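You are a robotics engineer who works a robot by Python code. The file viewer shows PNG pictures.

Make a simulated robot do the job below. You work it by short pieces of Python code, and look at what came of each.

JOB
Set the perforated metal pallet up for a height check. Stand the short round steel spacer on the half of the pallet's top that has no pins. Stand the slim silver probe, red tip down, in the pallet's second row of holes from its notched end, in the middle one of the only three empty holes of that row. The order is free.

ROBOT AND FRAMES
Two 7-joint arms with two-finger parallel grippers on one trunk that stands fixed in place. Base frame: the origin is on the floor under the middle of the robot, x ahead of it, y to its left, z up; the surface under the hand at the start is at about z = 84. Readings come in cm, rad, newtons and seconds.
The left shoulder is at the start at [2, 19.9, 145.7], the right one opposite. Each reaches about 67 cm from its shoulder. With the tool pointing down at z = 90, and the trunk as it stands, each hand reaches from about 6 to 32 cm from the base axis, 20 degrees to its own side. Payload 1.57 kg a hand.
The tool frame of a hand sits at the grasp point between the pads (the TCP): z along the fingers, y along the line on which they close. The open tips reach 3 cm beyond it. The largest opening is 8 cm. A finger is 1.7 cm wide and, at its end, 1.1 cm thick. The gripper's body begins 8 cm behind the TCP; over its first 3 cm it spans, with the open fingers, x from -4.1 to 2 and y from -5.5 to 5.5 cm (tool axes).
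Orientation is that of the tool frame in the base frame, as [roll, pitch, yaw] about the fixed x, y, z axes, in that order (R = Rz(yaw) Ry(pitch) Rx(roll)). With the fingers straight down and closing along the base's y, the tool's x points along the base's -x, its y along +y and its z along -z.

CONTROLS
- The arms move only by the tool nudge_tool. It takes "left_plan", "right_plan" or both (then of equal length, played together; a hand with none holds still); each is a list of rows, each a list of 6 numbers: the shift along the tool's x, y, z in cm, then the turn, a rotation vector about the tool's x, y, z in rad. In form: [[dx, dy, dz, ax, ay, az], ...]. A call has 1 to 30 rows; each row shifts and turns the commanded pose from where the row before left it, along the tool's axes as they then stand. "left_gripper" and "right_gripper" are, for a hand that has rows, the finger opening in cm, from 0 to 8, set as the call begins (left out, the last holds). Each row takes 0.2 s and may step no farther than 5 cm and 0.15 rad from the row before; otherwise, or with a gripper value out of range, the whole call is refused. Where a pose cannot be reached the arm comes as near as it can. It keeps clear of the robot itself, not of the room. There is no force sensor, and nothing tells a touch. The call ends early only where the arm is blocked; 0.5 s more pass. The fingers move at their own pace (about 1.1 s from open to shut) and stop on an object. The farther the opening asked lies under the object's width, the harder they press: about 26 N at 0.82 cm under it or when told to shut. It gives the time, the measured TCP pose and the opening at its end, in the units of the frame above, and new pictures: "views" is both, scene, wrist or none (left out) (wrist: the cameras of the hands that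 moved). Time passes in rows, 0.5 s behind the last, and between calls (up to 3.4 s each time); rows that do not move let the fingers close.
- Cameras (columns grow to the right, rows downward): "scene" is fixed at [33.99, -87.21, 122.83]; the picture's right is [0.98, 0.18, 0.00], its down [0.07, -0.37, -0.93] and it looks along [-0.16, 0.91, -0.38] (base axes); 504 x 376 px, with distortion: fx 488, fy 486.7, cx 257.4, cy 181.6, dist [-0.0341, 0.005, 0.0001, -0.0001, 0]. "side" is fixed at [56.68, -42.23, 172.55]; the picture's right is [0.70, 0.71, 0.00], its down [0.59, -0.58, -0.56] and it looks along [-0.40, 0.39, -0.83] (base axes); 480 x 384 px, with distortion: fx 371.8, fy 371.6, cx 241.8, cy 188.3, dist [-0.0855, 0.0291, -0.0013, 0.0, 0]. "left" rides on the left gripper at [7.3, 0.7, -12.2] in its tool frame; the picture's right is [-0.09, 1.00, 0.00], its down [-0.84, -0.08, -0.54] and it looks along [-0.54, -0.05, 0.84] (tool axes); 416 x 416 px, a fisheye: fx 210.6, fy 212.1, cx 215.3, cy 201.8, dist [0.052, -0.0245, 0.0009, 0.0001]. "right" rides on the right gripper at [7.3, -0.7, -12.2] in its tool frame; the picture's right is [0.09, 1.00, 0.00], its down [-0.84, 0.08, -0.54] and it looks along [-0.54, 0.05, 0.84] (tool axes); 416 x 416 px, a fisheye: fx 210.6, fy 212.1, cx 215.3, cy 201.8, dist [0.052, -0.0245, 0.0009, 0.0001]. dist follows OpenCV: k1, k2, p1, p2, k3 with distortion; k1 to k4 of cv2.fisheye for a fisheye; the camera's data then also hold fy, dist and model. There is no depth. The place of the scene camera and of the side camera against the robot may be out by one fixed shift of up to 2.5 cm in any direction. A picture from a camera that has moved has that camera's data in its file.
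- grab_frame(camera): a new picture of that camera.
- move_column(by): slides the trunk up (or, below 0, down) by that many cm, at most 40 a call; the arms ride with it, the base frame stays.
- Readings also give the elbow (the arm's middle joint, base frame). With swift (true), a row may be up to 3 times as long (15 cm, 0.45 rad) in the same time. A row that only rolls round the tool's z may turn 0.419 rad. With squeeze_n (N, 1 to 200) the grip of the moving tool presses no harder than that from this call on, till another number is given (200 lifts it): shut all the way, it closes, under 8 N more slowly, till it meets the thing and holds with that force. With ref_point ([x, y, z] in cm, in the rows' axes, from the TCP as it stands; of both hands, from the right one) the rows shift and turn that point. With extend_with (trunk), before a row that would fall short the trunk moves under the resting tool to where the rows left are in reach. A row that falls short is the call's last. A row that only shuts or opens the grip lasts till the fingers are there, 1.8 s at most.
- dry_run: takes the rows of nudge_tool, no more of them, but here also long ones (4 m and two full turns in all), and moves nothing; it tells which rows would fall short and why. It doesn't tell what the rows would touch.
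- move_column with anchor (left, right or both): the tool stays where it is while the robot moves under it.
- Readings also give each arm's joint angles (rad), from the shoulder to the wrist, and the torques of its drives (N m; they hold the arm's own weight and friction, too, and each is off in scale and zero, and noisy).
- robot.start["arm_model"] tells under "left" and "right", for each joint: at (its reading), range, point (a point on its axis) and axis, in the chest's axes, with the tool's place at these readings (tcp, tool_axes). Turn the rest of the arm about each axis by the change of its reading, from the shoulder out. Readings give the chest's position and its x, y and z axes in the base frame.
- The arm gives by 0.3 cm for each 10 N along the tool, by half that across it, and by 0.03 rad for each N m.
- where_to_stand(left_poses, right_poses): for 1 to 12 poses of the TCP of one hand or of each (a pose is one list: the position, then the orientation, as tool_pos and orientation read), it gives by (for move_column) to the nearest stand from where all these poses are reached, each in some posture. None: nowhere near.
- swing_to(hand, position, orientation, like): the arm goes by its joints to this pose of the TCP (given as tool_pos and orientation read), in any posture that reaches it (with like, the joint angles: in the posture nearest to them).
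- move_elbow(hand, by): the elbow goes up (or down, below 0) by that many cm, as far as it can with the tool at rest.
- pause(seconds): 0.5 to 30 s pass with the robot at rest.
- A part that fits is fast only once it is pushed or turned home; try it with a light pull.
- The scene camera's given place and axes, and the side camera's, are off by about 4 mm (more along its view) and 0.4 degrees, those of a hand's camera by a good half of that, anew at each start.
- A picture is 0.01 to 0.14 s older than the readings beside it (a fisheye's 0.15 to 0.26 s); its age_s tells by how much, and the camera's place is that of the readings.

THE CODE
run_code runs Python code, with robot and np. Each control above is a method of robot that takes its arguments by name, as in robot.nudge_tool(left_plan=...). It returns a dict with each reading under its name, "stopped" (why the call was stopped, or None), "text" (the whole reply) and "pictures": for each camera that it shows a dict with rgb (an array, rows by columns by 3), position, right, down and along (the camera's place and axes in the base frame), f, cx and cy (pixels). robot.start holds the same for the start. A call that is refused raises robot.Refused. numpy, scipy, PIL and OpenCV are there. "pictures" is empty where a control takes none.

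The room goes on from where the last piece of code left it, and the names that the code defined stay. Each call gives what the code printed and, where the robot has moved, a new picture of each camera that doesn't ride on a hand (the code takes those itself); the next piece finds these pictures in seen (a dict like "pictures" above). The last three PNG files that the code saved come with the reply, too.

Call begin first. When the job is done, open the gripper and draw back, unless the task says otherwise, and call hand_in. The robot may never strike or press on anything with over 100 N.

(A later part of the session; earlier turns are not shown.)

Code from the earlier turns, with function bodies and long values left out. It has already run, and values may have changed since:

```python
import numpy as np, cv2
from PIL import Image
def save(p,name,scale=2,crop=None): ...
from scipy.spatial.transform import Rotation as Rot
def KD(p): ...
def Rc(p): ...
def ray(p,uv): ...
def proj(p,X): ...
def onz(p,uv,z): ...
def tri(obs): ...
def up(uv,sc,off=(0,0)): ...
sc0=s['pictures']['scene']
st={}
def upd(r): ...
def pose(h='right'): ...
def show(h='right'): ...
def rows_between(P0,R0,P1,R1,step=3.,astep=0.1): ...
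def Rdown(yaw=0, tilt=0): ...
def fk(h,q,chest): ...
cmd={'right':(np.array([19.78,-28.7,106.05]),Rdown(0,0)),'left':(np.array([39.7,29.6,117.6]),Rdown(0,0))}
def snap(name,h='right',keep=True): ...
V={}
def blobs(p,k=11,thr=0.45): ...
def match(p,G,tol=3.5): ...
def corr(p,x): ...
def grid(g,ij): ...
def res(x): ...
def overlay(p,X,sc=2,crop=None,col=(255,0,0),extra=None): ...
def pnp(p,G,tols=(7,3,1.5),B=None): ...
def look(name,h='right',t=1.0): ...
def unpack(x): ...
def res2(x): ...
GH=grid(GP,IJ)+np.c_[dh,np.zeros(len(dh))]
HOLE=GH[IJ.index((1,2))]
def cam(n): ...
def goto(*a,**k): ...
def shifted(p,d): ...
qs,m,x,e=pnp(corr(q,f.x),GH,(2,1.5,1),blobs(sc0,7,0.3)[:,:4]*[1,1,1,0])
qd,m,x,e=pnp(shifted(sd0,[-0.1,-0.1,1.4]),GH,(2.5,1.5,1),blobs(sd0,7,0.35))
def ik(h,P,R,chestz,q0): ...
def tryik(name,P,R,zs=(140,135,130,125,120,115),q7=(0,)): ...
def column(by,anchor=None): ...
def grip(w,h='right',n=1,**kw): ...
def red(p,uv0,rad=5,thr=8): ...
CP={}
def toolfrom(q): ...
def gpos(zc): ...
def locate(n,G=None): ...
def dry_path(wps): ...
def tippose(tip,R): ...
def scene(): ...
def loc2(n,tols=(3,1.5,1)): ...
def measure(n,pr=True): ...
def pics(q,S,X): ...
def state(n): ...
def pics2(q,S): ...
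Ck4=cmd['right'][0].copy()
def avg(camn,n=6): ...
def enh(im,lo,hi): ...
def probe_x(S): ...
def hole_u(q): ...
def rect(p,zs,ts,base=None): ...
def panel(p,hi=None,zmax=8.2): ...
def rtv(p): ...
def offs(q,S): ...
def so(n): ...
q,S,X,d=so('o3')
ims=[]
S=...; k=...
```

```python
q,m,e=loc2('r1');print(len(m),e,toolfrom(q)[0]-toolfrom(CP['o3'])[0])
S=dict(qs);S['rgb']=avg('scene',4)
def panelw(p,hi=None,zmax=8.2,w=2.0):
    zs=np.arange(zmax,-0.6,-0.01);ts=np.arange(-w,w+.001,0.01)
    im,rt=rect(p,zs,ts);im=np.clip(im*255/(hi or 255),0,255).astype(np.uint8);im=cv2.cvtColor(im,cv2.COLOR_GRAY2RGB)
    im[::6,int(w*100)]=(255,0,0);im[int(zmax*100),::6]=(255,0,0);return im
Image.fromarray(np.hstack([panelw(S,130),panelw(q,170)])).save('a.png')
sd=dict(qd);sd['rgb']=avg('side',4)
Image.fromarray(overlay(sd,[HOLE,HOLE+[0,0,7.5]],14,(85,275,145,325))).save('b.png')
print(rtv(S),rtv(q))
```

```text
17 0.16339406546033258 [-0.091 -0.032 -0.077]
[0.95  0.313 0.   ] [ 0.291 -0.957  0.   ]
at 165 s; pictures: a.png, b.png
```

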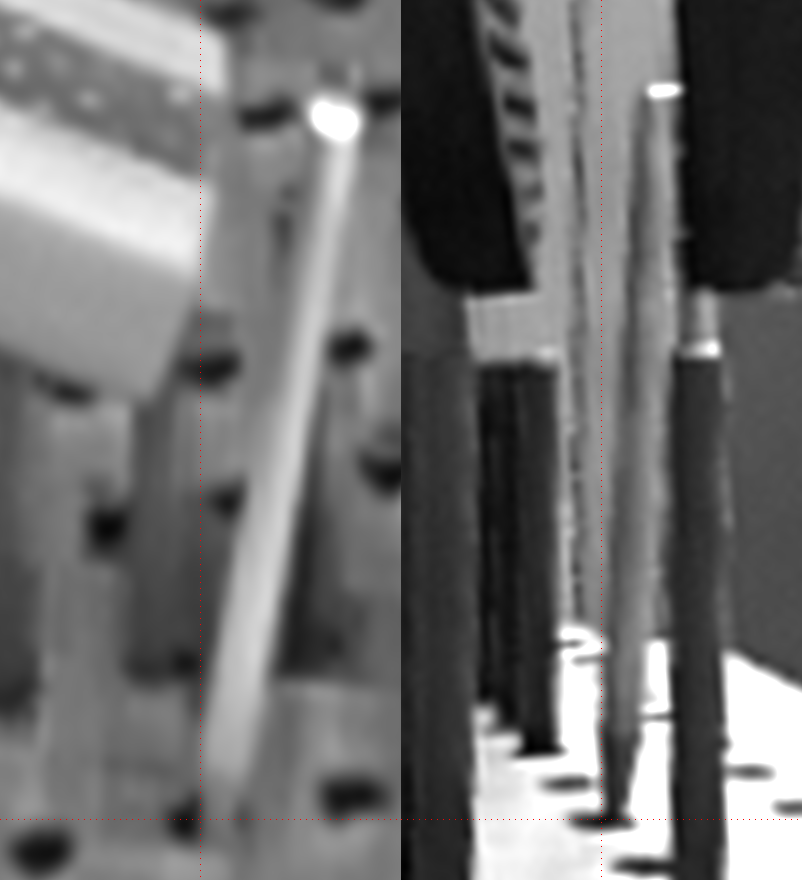

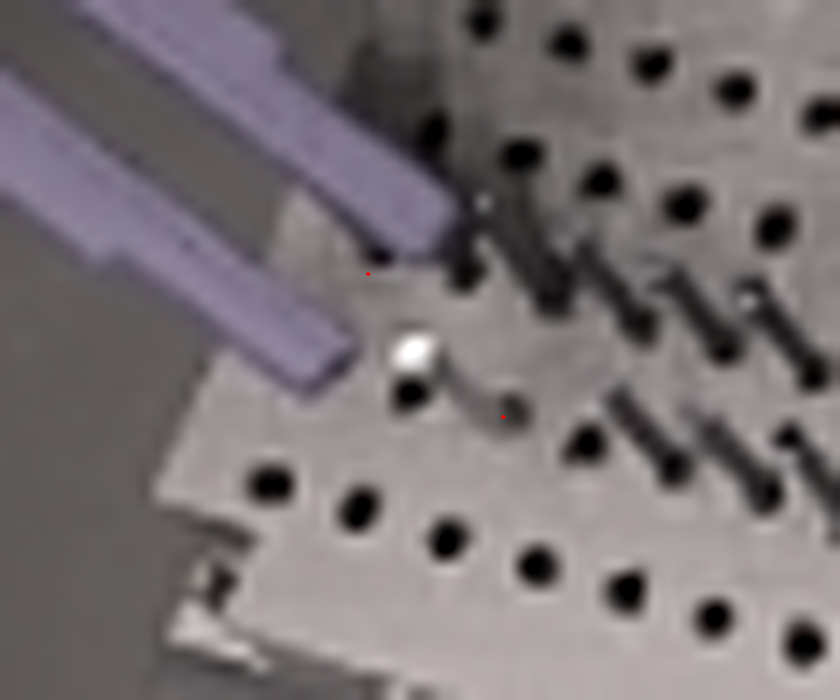

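```python
def pan2px(p,x,y,w=2.0,zmax=8.2):
    return proj(p,HOLE+[0,0,zmax-y*0.01]+rtv(p)*(x*0.01-w))
TOP,er=tri([(S,pan2px(S,335,120)),(q,pan2px(q,664-401,90)),(sd,up((413,352),14,(85,275)))]);print(TOP-HOLE,er)
SH,er=tri([(S,pan2px(S,228,770)),(q,pan2px(q,621-401,738))]);print(SH-HOLE,er)
a=(TOP-SH)/np.linalg.norm(TOP-SH);print('lean',np.degrees(np.arccos(a[2])),'tip',TOP-a*9.73-HOLE,'mouth',TOP-a*(TOP[2]-HOLE[2])/a[2]-HOLE)
```

```text
[ 1.487 -0.233  7.493] [array([ 0.1, -0.4]), array([ 0.3, -0.4]), array([-0.2,  0.1])]
[ 0.343 -0.131  0.729] [array([ 0. , -0.3]), array([-0.2, -0.4])]
lean 9.637860430575968 tip [-0.135 -0.089 -2.099] mouth [ 0.22 -0.12  0.  ]
at 165 s; pictures: none, as the robot has not moved
```

```python
P,R=toolfrom(q)
GRP=np.array([-0.5,-0.08,2.72])   # grasp point in the tool frame
g_now=P+R@GRP;g_want=TOP-a*(TOP[2]-g_now[2])/a[2];print(g_now-HOLE,g_want-HOLE,'low corner',(P+R@np.array([0.85,0,3]))-HOLE)
grip(2.0)
goto(cmd['right'][0]+(g_want-g_now)+[0,0,0.1],step=0.25)
p=look('u0');q,m,e=loc2('u0');S=dict(qs);S['rgb']=avg('scene',2);P,R=toolfrom(q);print(len(m),e,P+R@GRP-HOLE,st['right_joint torques'])
Image.fromarray(np.hstack([panelw(S,130),panelw(q,170)])).save('a.png')
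```

```text
[-0.084 -0.142  6.53 ] [ 1.324 -0.219  6.53 ] low corner [-0.294 -0.113  5.165]
right [15.62, -45.6, 95.08] [-3.141, 1.223, -2.895] gap 2.0 q [-0.634, 1.346, -0.988, 1.145, 1.154, 1.374, 0.209] elbow [-1.56, -42.61, 123.11] chest 129.83 stopped None
right [17.07, -45.63, 95.26] [-3.141, 1.223, -2.895] gap 2.0 q [-0.607, 1.367, -0.974, 1.171, 1.15, 1.328, 0.216] elbow [-0.66, -42.83, 123.18] chest 129.83 stopped None
   err [ 0.051 -0.23  -0.166] [ 0.    -0.001  0.002]
22 0.2001815924877152 [ 1.399 -0.148  6.695] [-0.61, 9.43, 0.91, -0.75, 0.21, 0.78, -0.01]
at 169 s; pictures: scene, side, a.png
```

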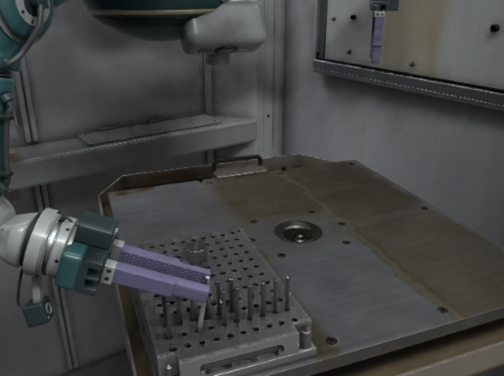

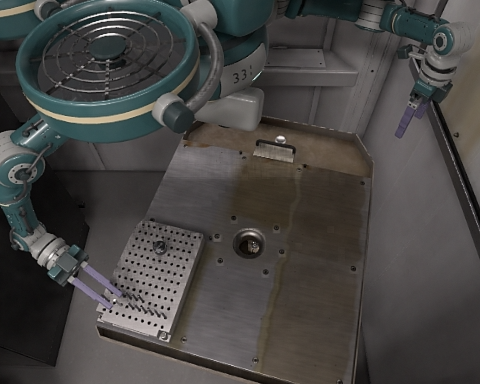

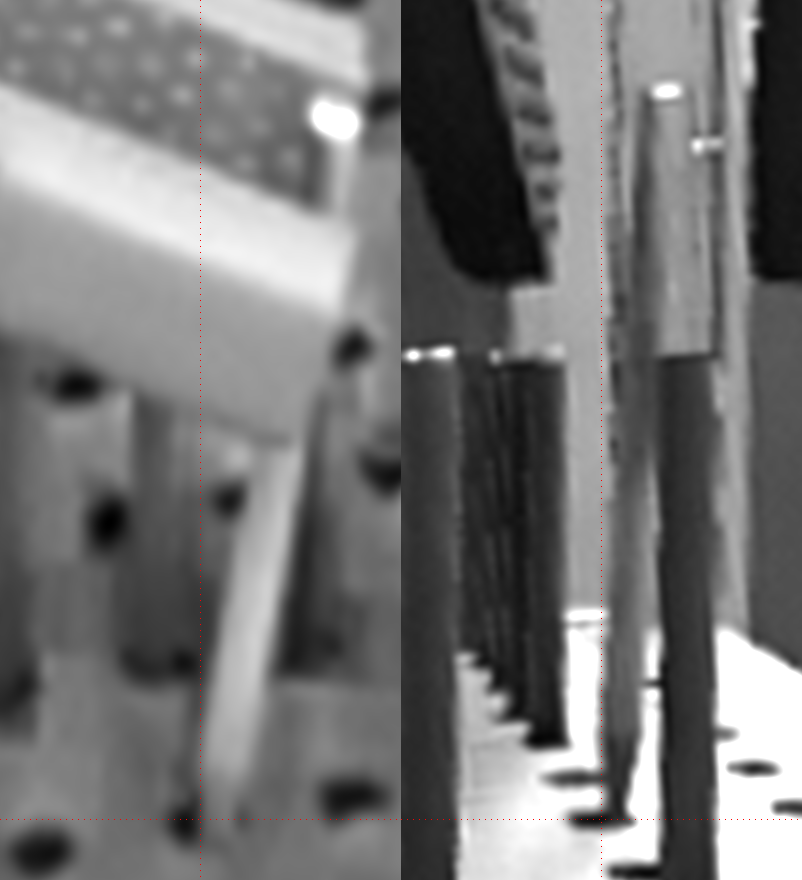

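```python
fw=np.array([np.cos(np.radians(14)),np.sin(np.radians(14)),0]);lf=np.array([-fw[1],fw[0],0])
print((P+R@GRP-HOLE)@lf,(TOP-a*9.73-HOLE)@lf)
goto(cmd['right'][0]+fw*0.2+lf*(-0.04-(P+R@GRP-HOLE)@lf),step=0.2)
p=look('u1',t=0.5);q,m,e=loc2('u1');P,R=toolfrom(q);print(len(m),e,(P+R@GRP-HOLE)@lf,(P+R@GRP-HOLE)@fw,st['right_joint torques'])
assert abs((P+R@GRP-HOLE)@lf+0.04)<0.12
grip(1.0);grip(0,squeeze_n=15)
p=look('u2');q,m,e=loc2('u2');S=dict(qs);S['rgb']=avg('scene',2);P,R=toolfrom(q);print(len(m),e,P+R@GRP-HOLE,st['right_joint torques'],st['right_finger_gap'])
Image.fromarray(np.hstack([panelw(S,130),panelw(q,170)])).save('a.png')
```

```text
-0.48231193110434173 -0.053248864894320326
right [17.17, -45.17, 95.25] [-3.141, 1.223, -2.895] gap 2.0 q [-0.613, 1.374, -0.972, 1.201, 1.162, 1.323, 0.194] elbow [-0.78, -42.65, 123.54] chest 129.83 stopped None
   err [ 0.064 -0.248 -0.176] [ 0.    -0.001  0.002]
17 0.19015838105882 -0.06859686319415924 1.4861949262041743 [-0.51, 9.1, 0.88, -0.77, 0.18, 0.81, -0.02]
right [17.16, -45.17, 95.24] [-3.141, 1.223, -2.895] gap 0.96 q [-0.613, 1.374, -0.972, 1.201, 1.161, 1.323, 0.194] elbow [-0.78, -42.65, 123.54] chest 129.83 stopped None
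right [17.16, -45.16, 95.24] [3.141, 1.223, -2.896] gap 0.38 q [-0.613, 1.374, -0.972, 1.201, 1.161, 1.323, 0.194] elbow [-0.78, -42.65, 123.54] chest 129.83 stopped None
17 0.12510436838849676 [1.445 0.305 6.671] [-0.6, 9.41, 0.94, -0.78, 0.23, 0.76, -0.04] 0.38
at 173 s; pictures: scene, side, a.png
```

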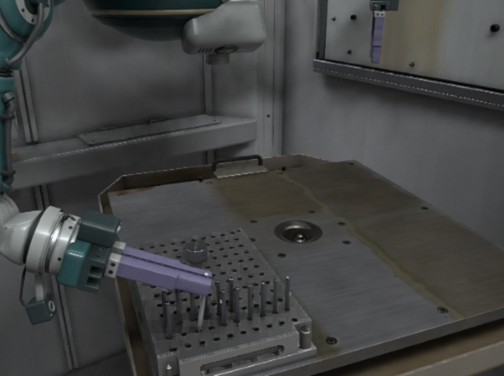

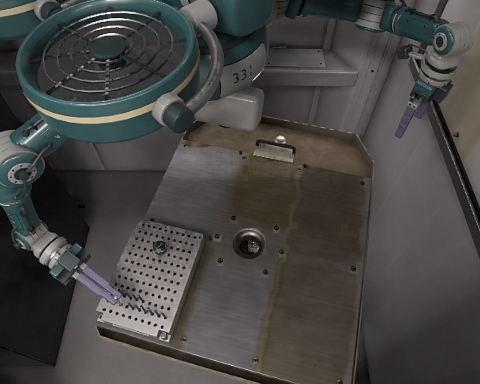

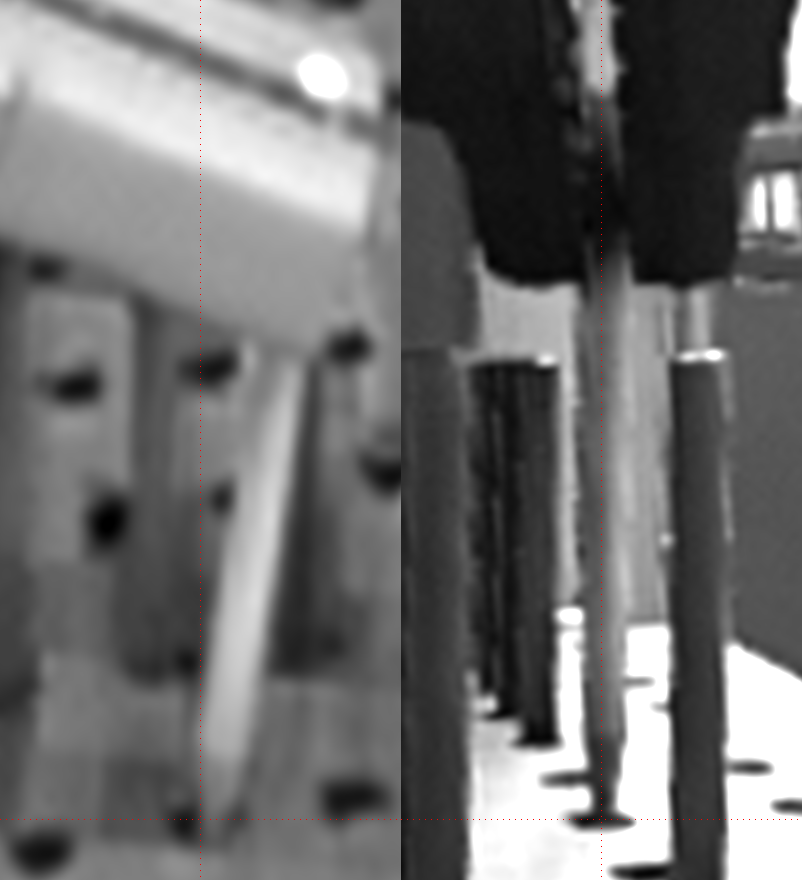

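```python
def rot_about(pt,rv,dp=(0,0,0),**k):
    P0,R0=cmd['right'];Pm=toolfrom(q)[0];Rr=Rot.from_rotvec(rv).as_matrix()
    Pn=pt+Rr@(Pm-pt)
    return goto(P0+(Pn-Pm)+dp,Rr@R0,**k)
goto(cmd['right'][0]+[0,0,0.25],quiet=True)
rot_about(HOLE+fw*0.15,lf*np.radians(-5),step=0.1,astep=0.015)
def view(n):
    global q,S,P,R
    look(n);q,m,e=loc2(n);S=dict(qs);S['rgb']=avg('scene',3);V[n]['scene']=S;P,R=toolfrom(q);print(n,len(m),round(e,2),'grasp',P+R@GRP-HOLE,st['right_joint torques'],st['right_finger_gap'])
    ts=np.arange(-0.6,1.5,0.01);zs=np.arange(1.1,4.01,0.1);im,_=rect(S,zs,ts);cs=[]
    for v in im:
        k=v.argmax();w=np.clip(v-(v.max()-22),0,8)*(np.abs(ts-ts[k])<0.45);cs.append(w@ts/w.sum())
    c=np.polyfit(zs,cs,1);print('   scene line: lean %.1f deg, mouth %.2f, tip %.2f'%(np.degrees(np.arctan(c[0])),c[1],c[1]-2.1*c[0]))
    Image.fromarray(np.hstack([panelw(S,130),panelw(q,170)])).save('a.png')
view('u3')
```

```text
right [16.51, -45.27, 95.26] [3.138, 1.303, -2.9] gap 0.38 q [-0.525, 1.286, -1.058, 1.061, 1.141, 1.433, 0.236] elbow [-1.37, -42.19, 121.02] chest 129.77 stopped None
   err [ 0.001 -0.199 -0.267] [-0.001  0.006  0.001]
u3 5 0.13 grasp [0.835 0.076 6.901] [-0.8, 10.07, 0.94, -0.81, 0.25, 0.85, -0.02] 0.38
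   scene line: lean 5.4 deg, mouth 0.01, tip -0.19
at 177 s; pictures: scene, side, a.png
```

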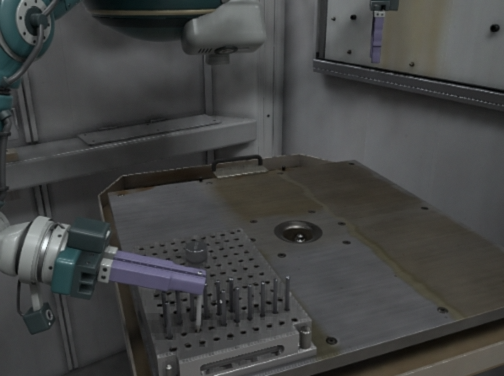

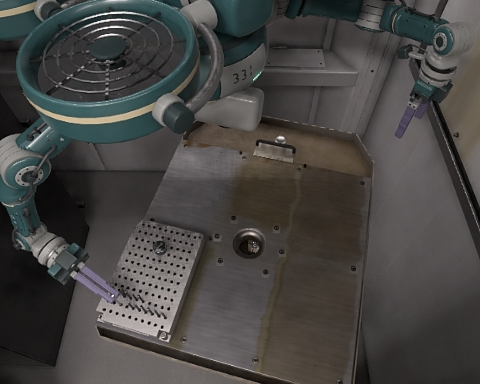

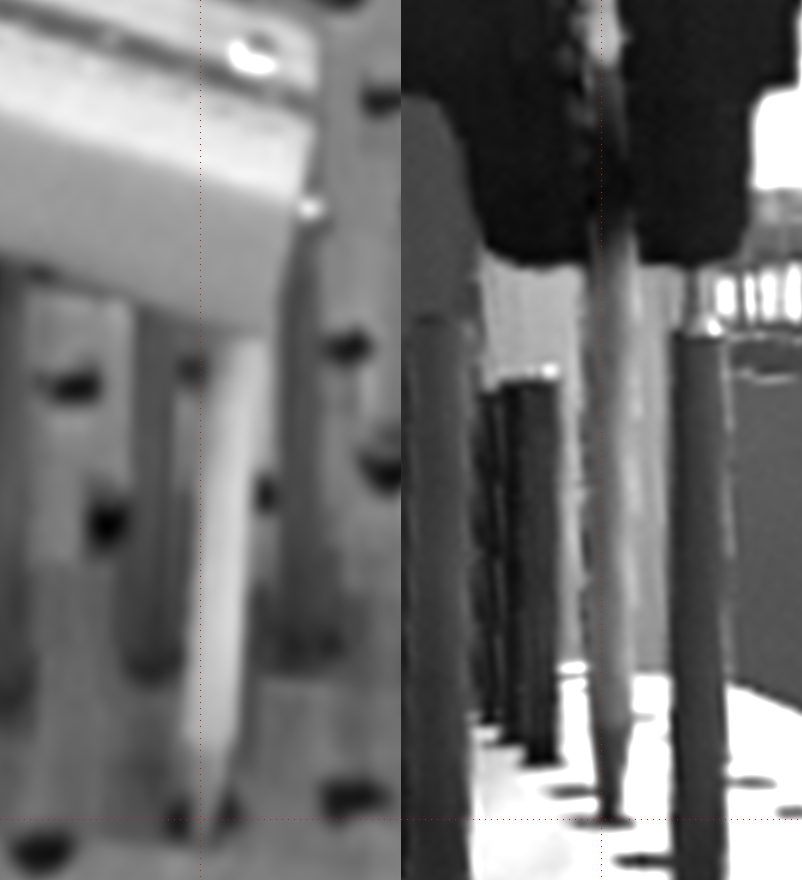

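```python
goto(cmd['right'][0]+fw*0.12+lf*0.05,quiet=True)
t0=st['right_joint torques'][5]
for i in range(6):
    goto(cmd['right'][0]+[0,0,-0.06],quiet=True);upd(robot.pause(seconds=0.5));print(i,st['right_tool_pos'],st['right_joint torques'])
    if st['right_joint torques'][5]<t0-0.12: break
view('u4')
```

```text
0 [16.54, -45.29, 95.31] [-0.7, 10.04, 1.03, -0.7, 0.2, 0.88, 0.01]
1 [16.54, -45.29, 95.31] [-0.63, 9.82, 1.06, -0.73, 0.22, 0.9, -0.01]
2 [16.65, -45.37, 95.13] [-0.6, 10.07, 1.03, -0.82, 0.25, 0.89, -0.02]
3 [16.64, -45.39, 95.1] [-1.01, 9.22, 0.59, -0.82, 0.15, 0.32, -0.05]
u4 4 0.27 grasp [0.877 0.211 6.812] [-1.0, 9.13, 0.45, -0.78, 0.13, 0.29, -0.03] 0.38
   scene line: lean 5.1 deg, mouth 0.10, tip -0.09
at 182 s; pictures: scene, side, a.png
```

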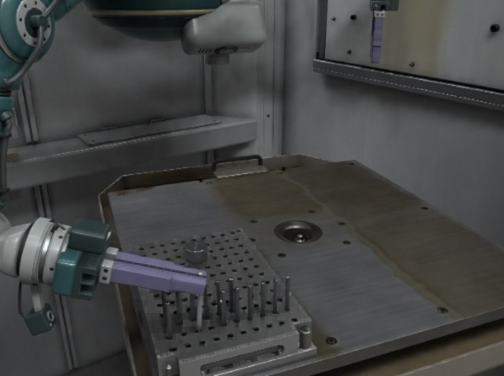

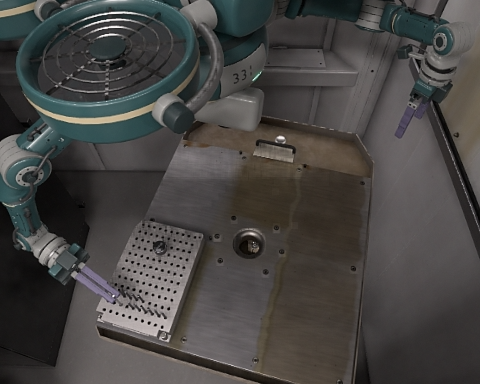

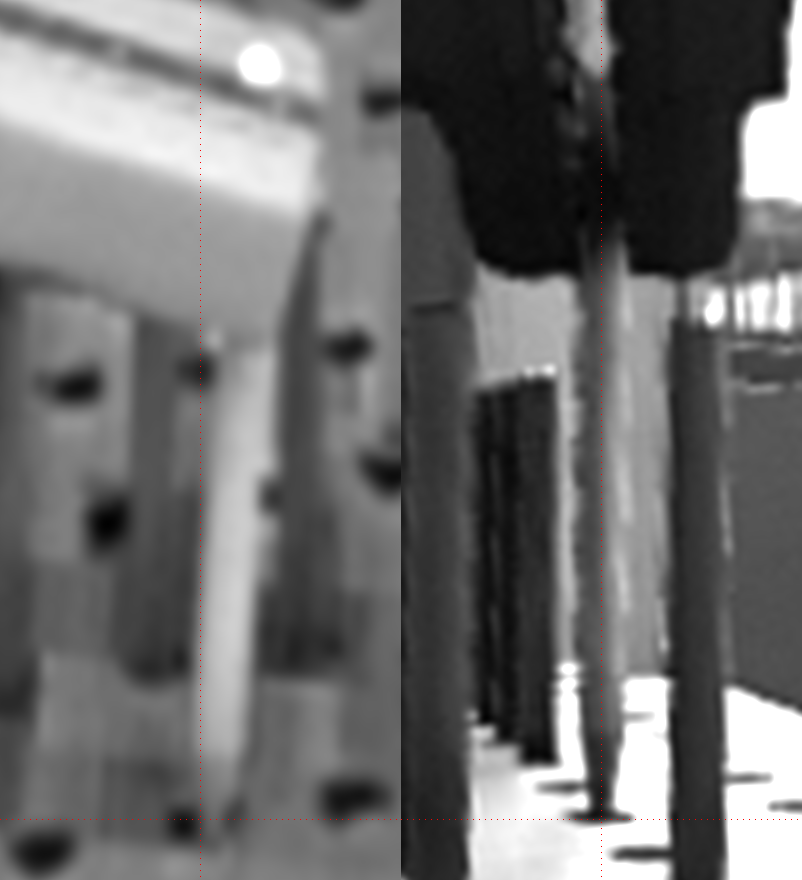

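```python
goto(cmd['right'][0]+[0,0,0.06],quiet=True);upd(robot.pause(seconds=0.5));print(st['right_joint torques'])
grip(0.8);upd(robot.pause(seconds=1));grip(2.4)
view('u5')
```

```text
[-0.78, 9.8, 0.77, -0.88, 0.21, 0.73, -0.02]
right [16.63, -45.24, 94.98] [3.14, 1.313, -2.898] gap 0.91 q [-0.513, 1.269, -1.054, 1.042, 1.131, 1.435, 0.243] elbow [-1.51, -42.28, 121.13] chest 129.77 stopped None
right [16.62, -45.24, 94.97] [3.14, 1.313, -2.898] gap 2.4 q [-0.513, 1.269, -1.054, 1.042, 1.131, 1.435, 0.243] elbow [-1.51, -42.28, 121.13] chest 129.77 stopped None
u5 3 0.0 grasp [1.278 0.603 6.743] [-0.77, 9.83, 0.92, -0.78, 0.24, 0.79, -0.02] 2.4
   scene line: lean 4.9 deg, mouth 0.11, tip -0.07
at 187 s; pictures: scene, side, a.png
```

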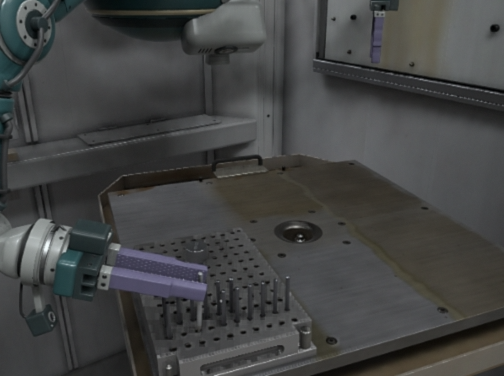

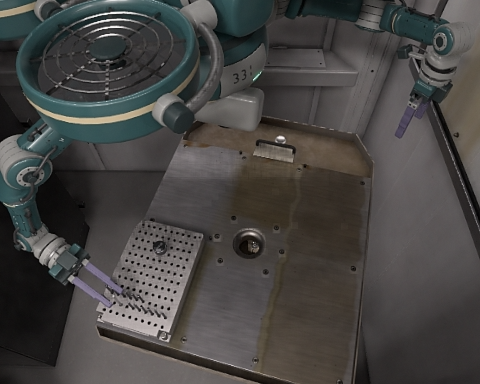

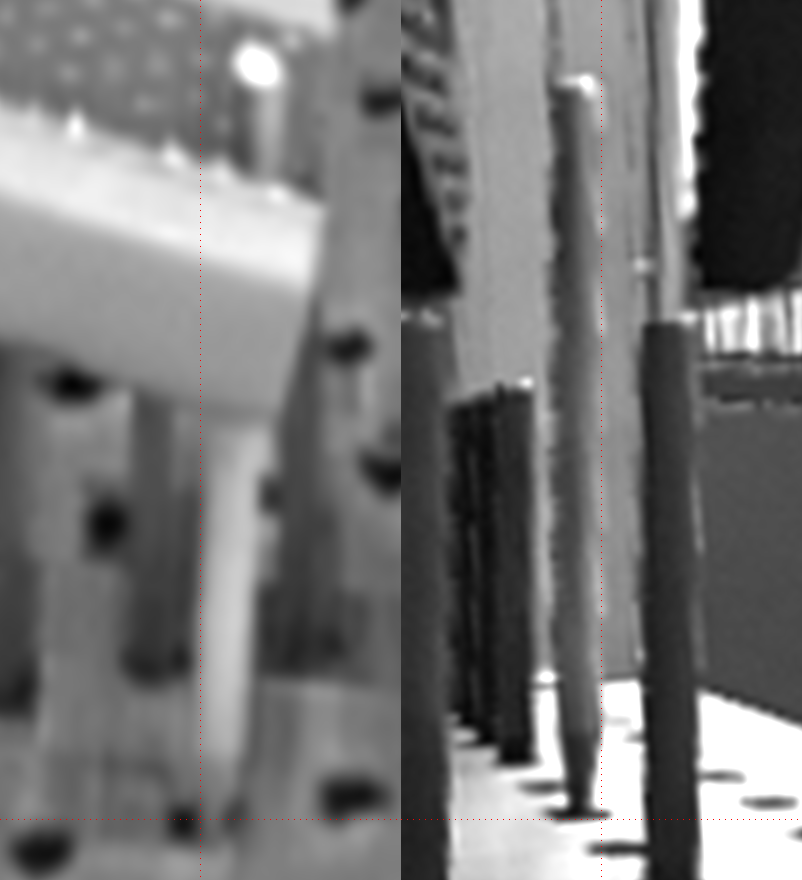

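```python
Rz=cmd['right'][1][:,2]
goto(cmd['right'][0]+[0,0,0.6],grip=4.0,step=0.2,quiet=True)
goto(cmd['right'][0]-Rz*5+[0,0,1.5],step=0.8)
goto(cmd['right'][0]+[0,0,4],step=1.5)
upd(robot.pause(seconds=10))
view('w0')
save(np.hstack([cv2.resize(S['rgb'][190:376,100:330],None,fx=4,fy=4,interpolation=cv2.INTER_CUBIC)]),'b.png',1)
```

```text
right [11.95, -46.46, 98.53] [3.141, 1.308, -2.896] gap 4.03 q [-0.721, 1.365, -1.096, 1.108, 1.248, 1.648, 0.204] elbow [-1.97, -42.89, 123.54] chest 129.77 stopped None
   err [ 0.023 -0.298 -0.211] [-0.     0.001  0.002]
right [12.03, -46.52, 102.5] [3.141, 1.306, -2.899] gap 4.03 q [-0.836, 1.555, -1.143, 1.321, 1.363, 1.754, 0.136] elbow [0.61, -43.86, 127.25] chest 129.76 stopped None
   err [ 0.103 -0.358 -0.241] [-0.001  0.003 -0.001]
w0 72 0.12 grasp [-3.604 -1.073 14.086] [-1.11, 8.1, -0.76, -0.78, 0.14, 0.8, -0.03] 4.03
   scene line: lean 4.3 deg, mouth 0.12, tip -0.03
at 201 s; pictures: scene, side, a.png, b.png
```

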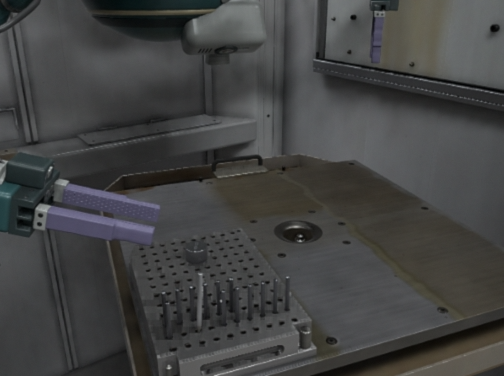

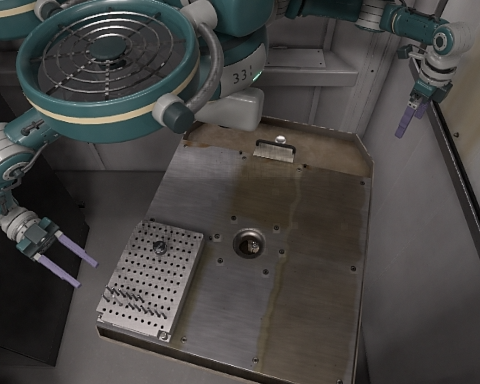

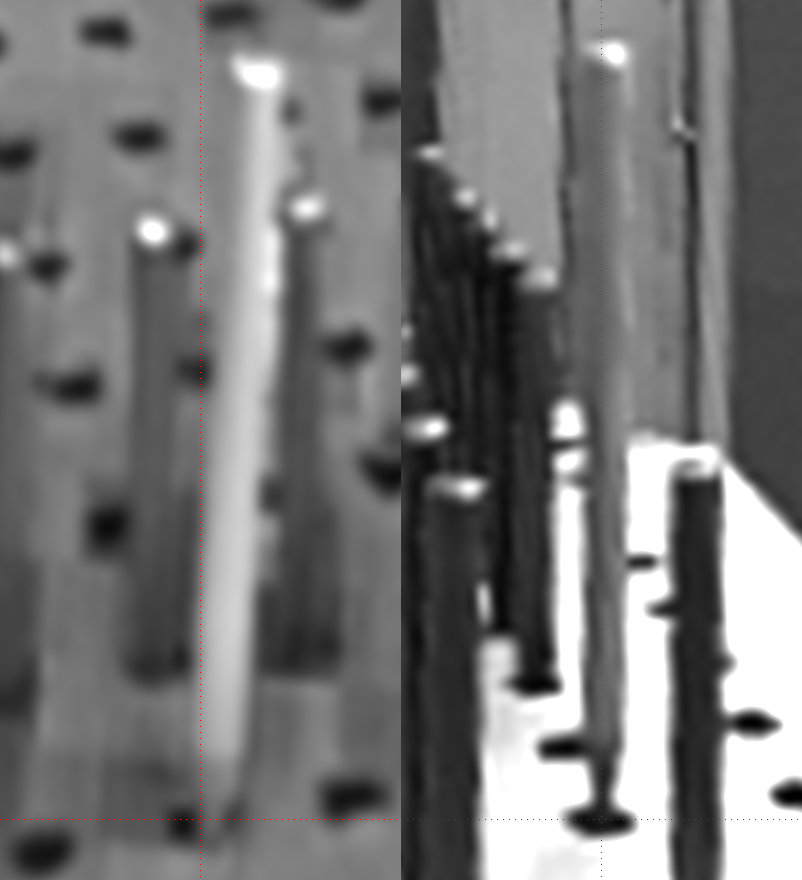

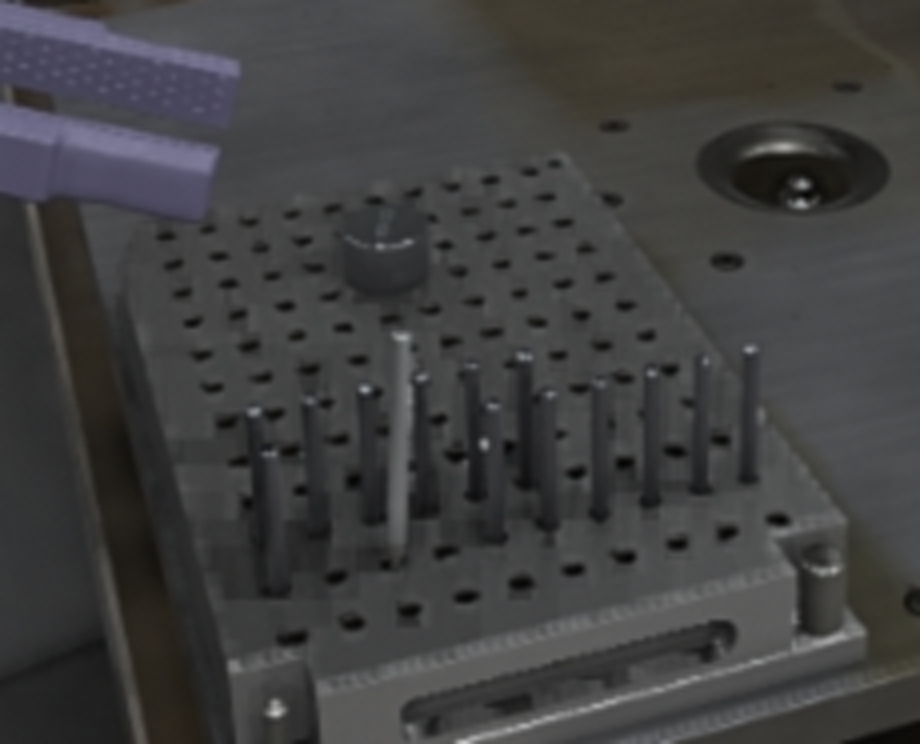

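```python
column(14)
grip(8.0,squeeze_n=200)
upd(robot.pause(seconds=20))
S=dict(qs);S['rgb']=avg('scene',4);sd=dict(qd);sd['rgb']=avg('side',4)
for nm,pp,k in (('scene',S,7),('side',sd,7)):
    qq,m,x,e=pnp(pp,GH,(2,1.5,1),blobs(pp,k,0.3)*[1,1,1,0]);print(nm,len(m),'hole px shift',proj(qq,HOLE)-proj(pp,HOLE))
save(np.hstack([sc0['rgb'][190:376,100:330],S['rgb'][190:376,100:330]]),'a.png',3.5)
save(sd,'b.png',6,(80,205,220,350))
Image.fromarray(np.hstack([panelw(V['w0']['scene'],130),panelw(S,130)])).save('c.png')
```

```text
left [39.75, 29.42, 125.67] [-3.141, -0.001, -3.14] gap 8.0 q [1.307, 0.836, -1.004, 1.363, 1.311, -1.89, 0.435] elbow [19.34, 36.15, 140.2] chest 143.61 stopped None
right [12.12, -46.51, 116.42] [3.14, 1.307, -2.897] gap 4.03 q [-0.812, 1.56, -1.171, 1.326, 1.367, 1.761, 0.134] elbow [1.01, -43.77, 140.88] chest 143.61 stopped None
right [12.12, -46.51, 116.41] [3.14, 1.309, -2.897] gap 8.0 q [-0.812, 1.56, -1.171, 1.325, 1.367, 1.761, 0.134] elbow [1.01, -43.77, 140.88] chest 143.61 stopped None
scene 84 hole px shift [ 0.048 -0.01 ]
side 101 hole px shift [0.014 0.013]
at 225 s; pictures: scene, side, a.png, b.png, c.png
```

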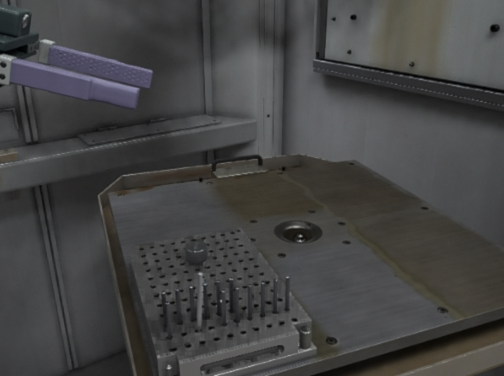

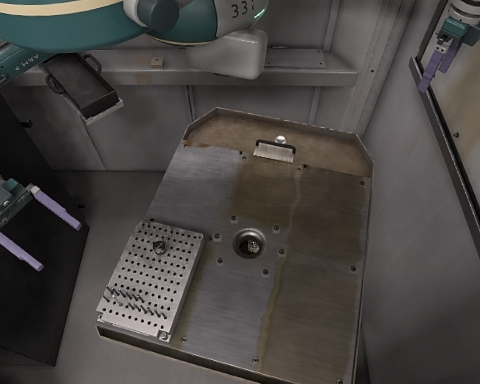

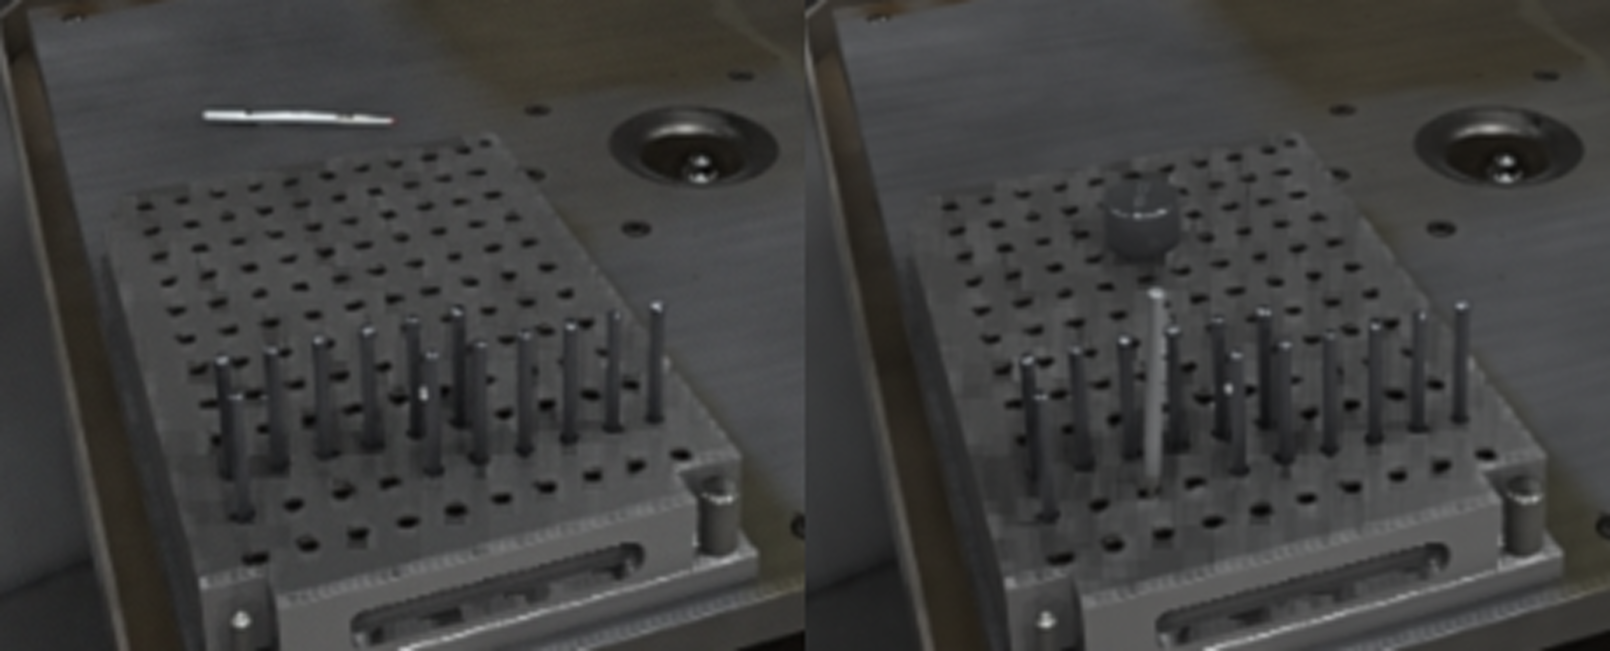

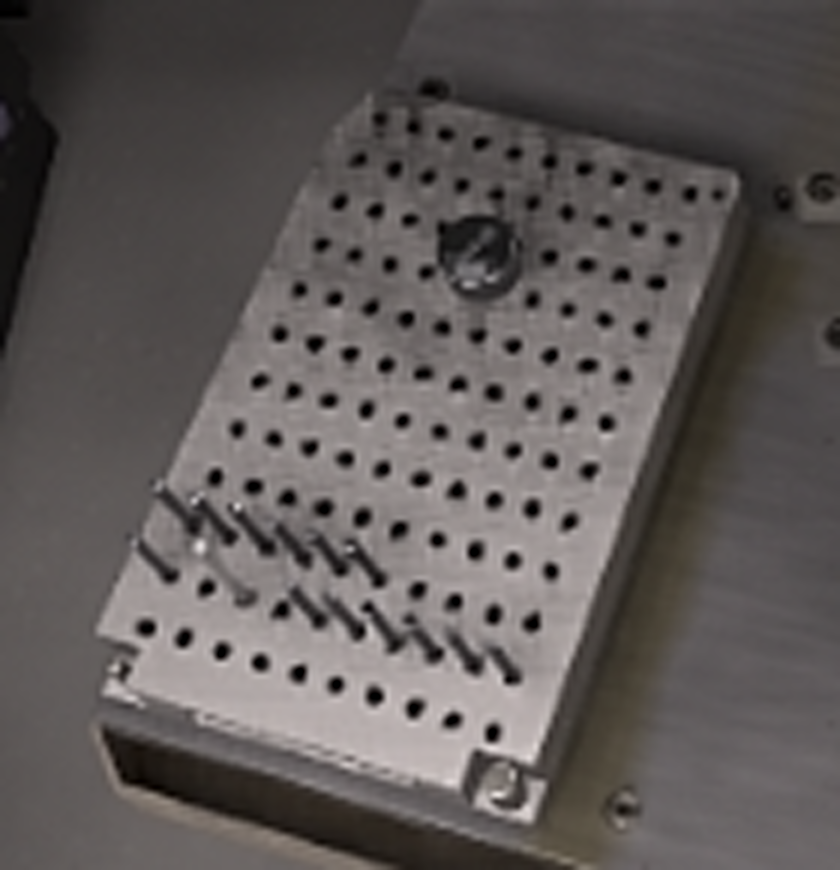

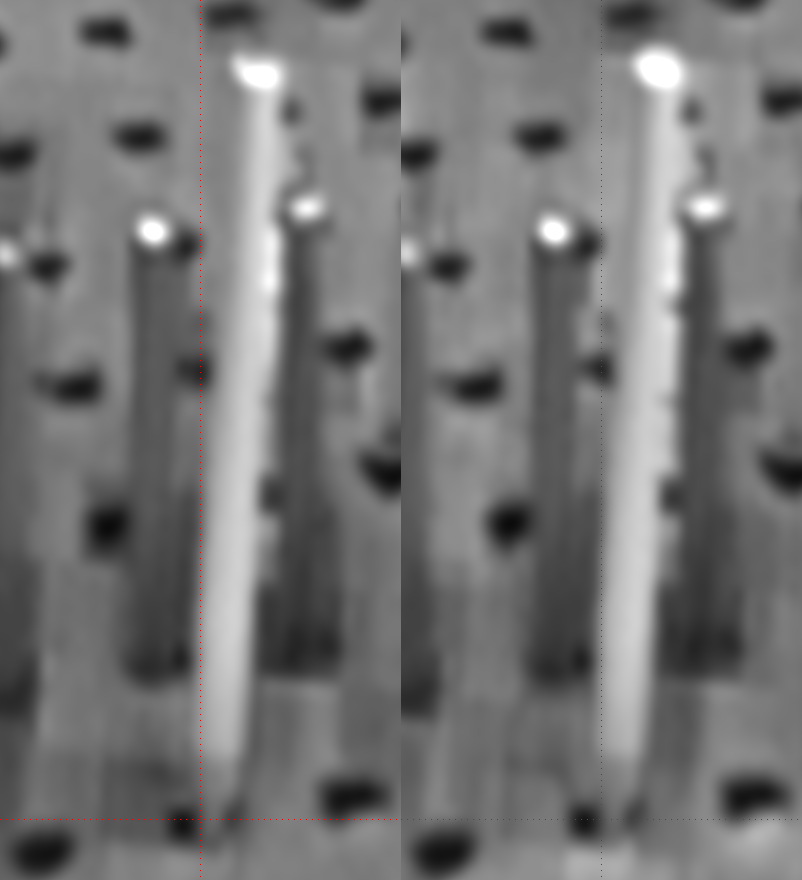

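Request:
hand_in()

```text
Handed in.
```

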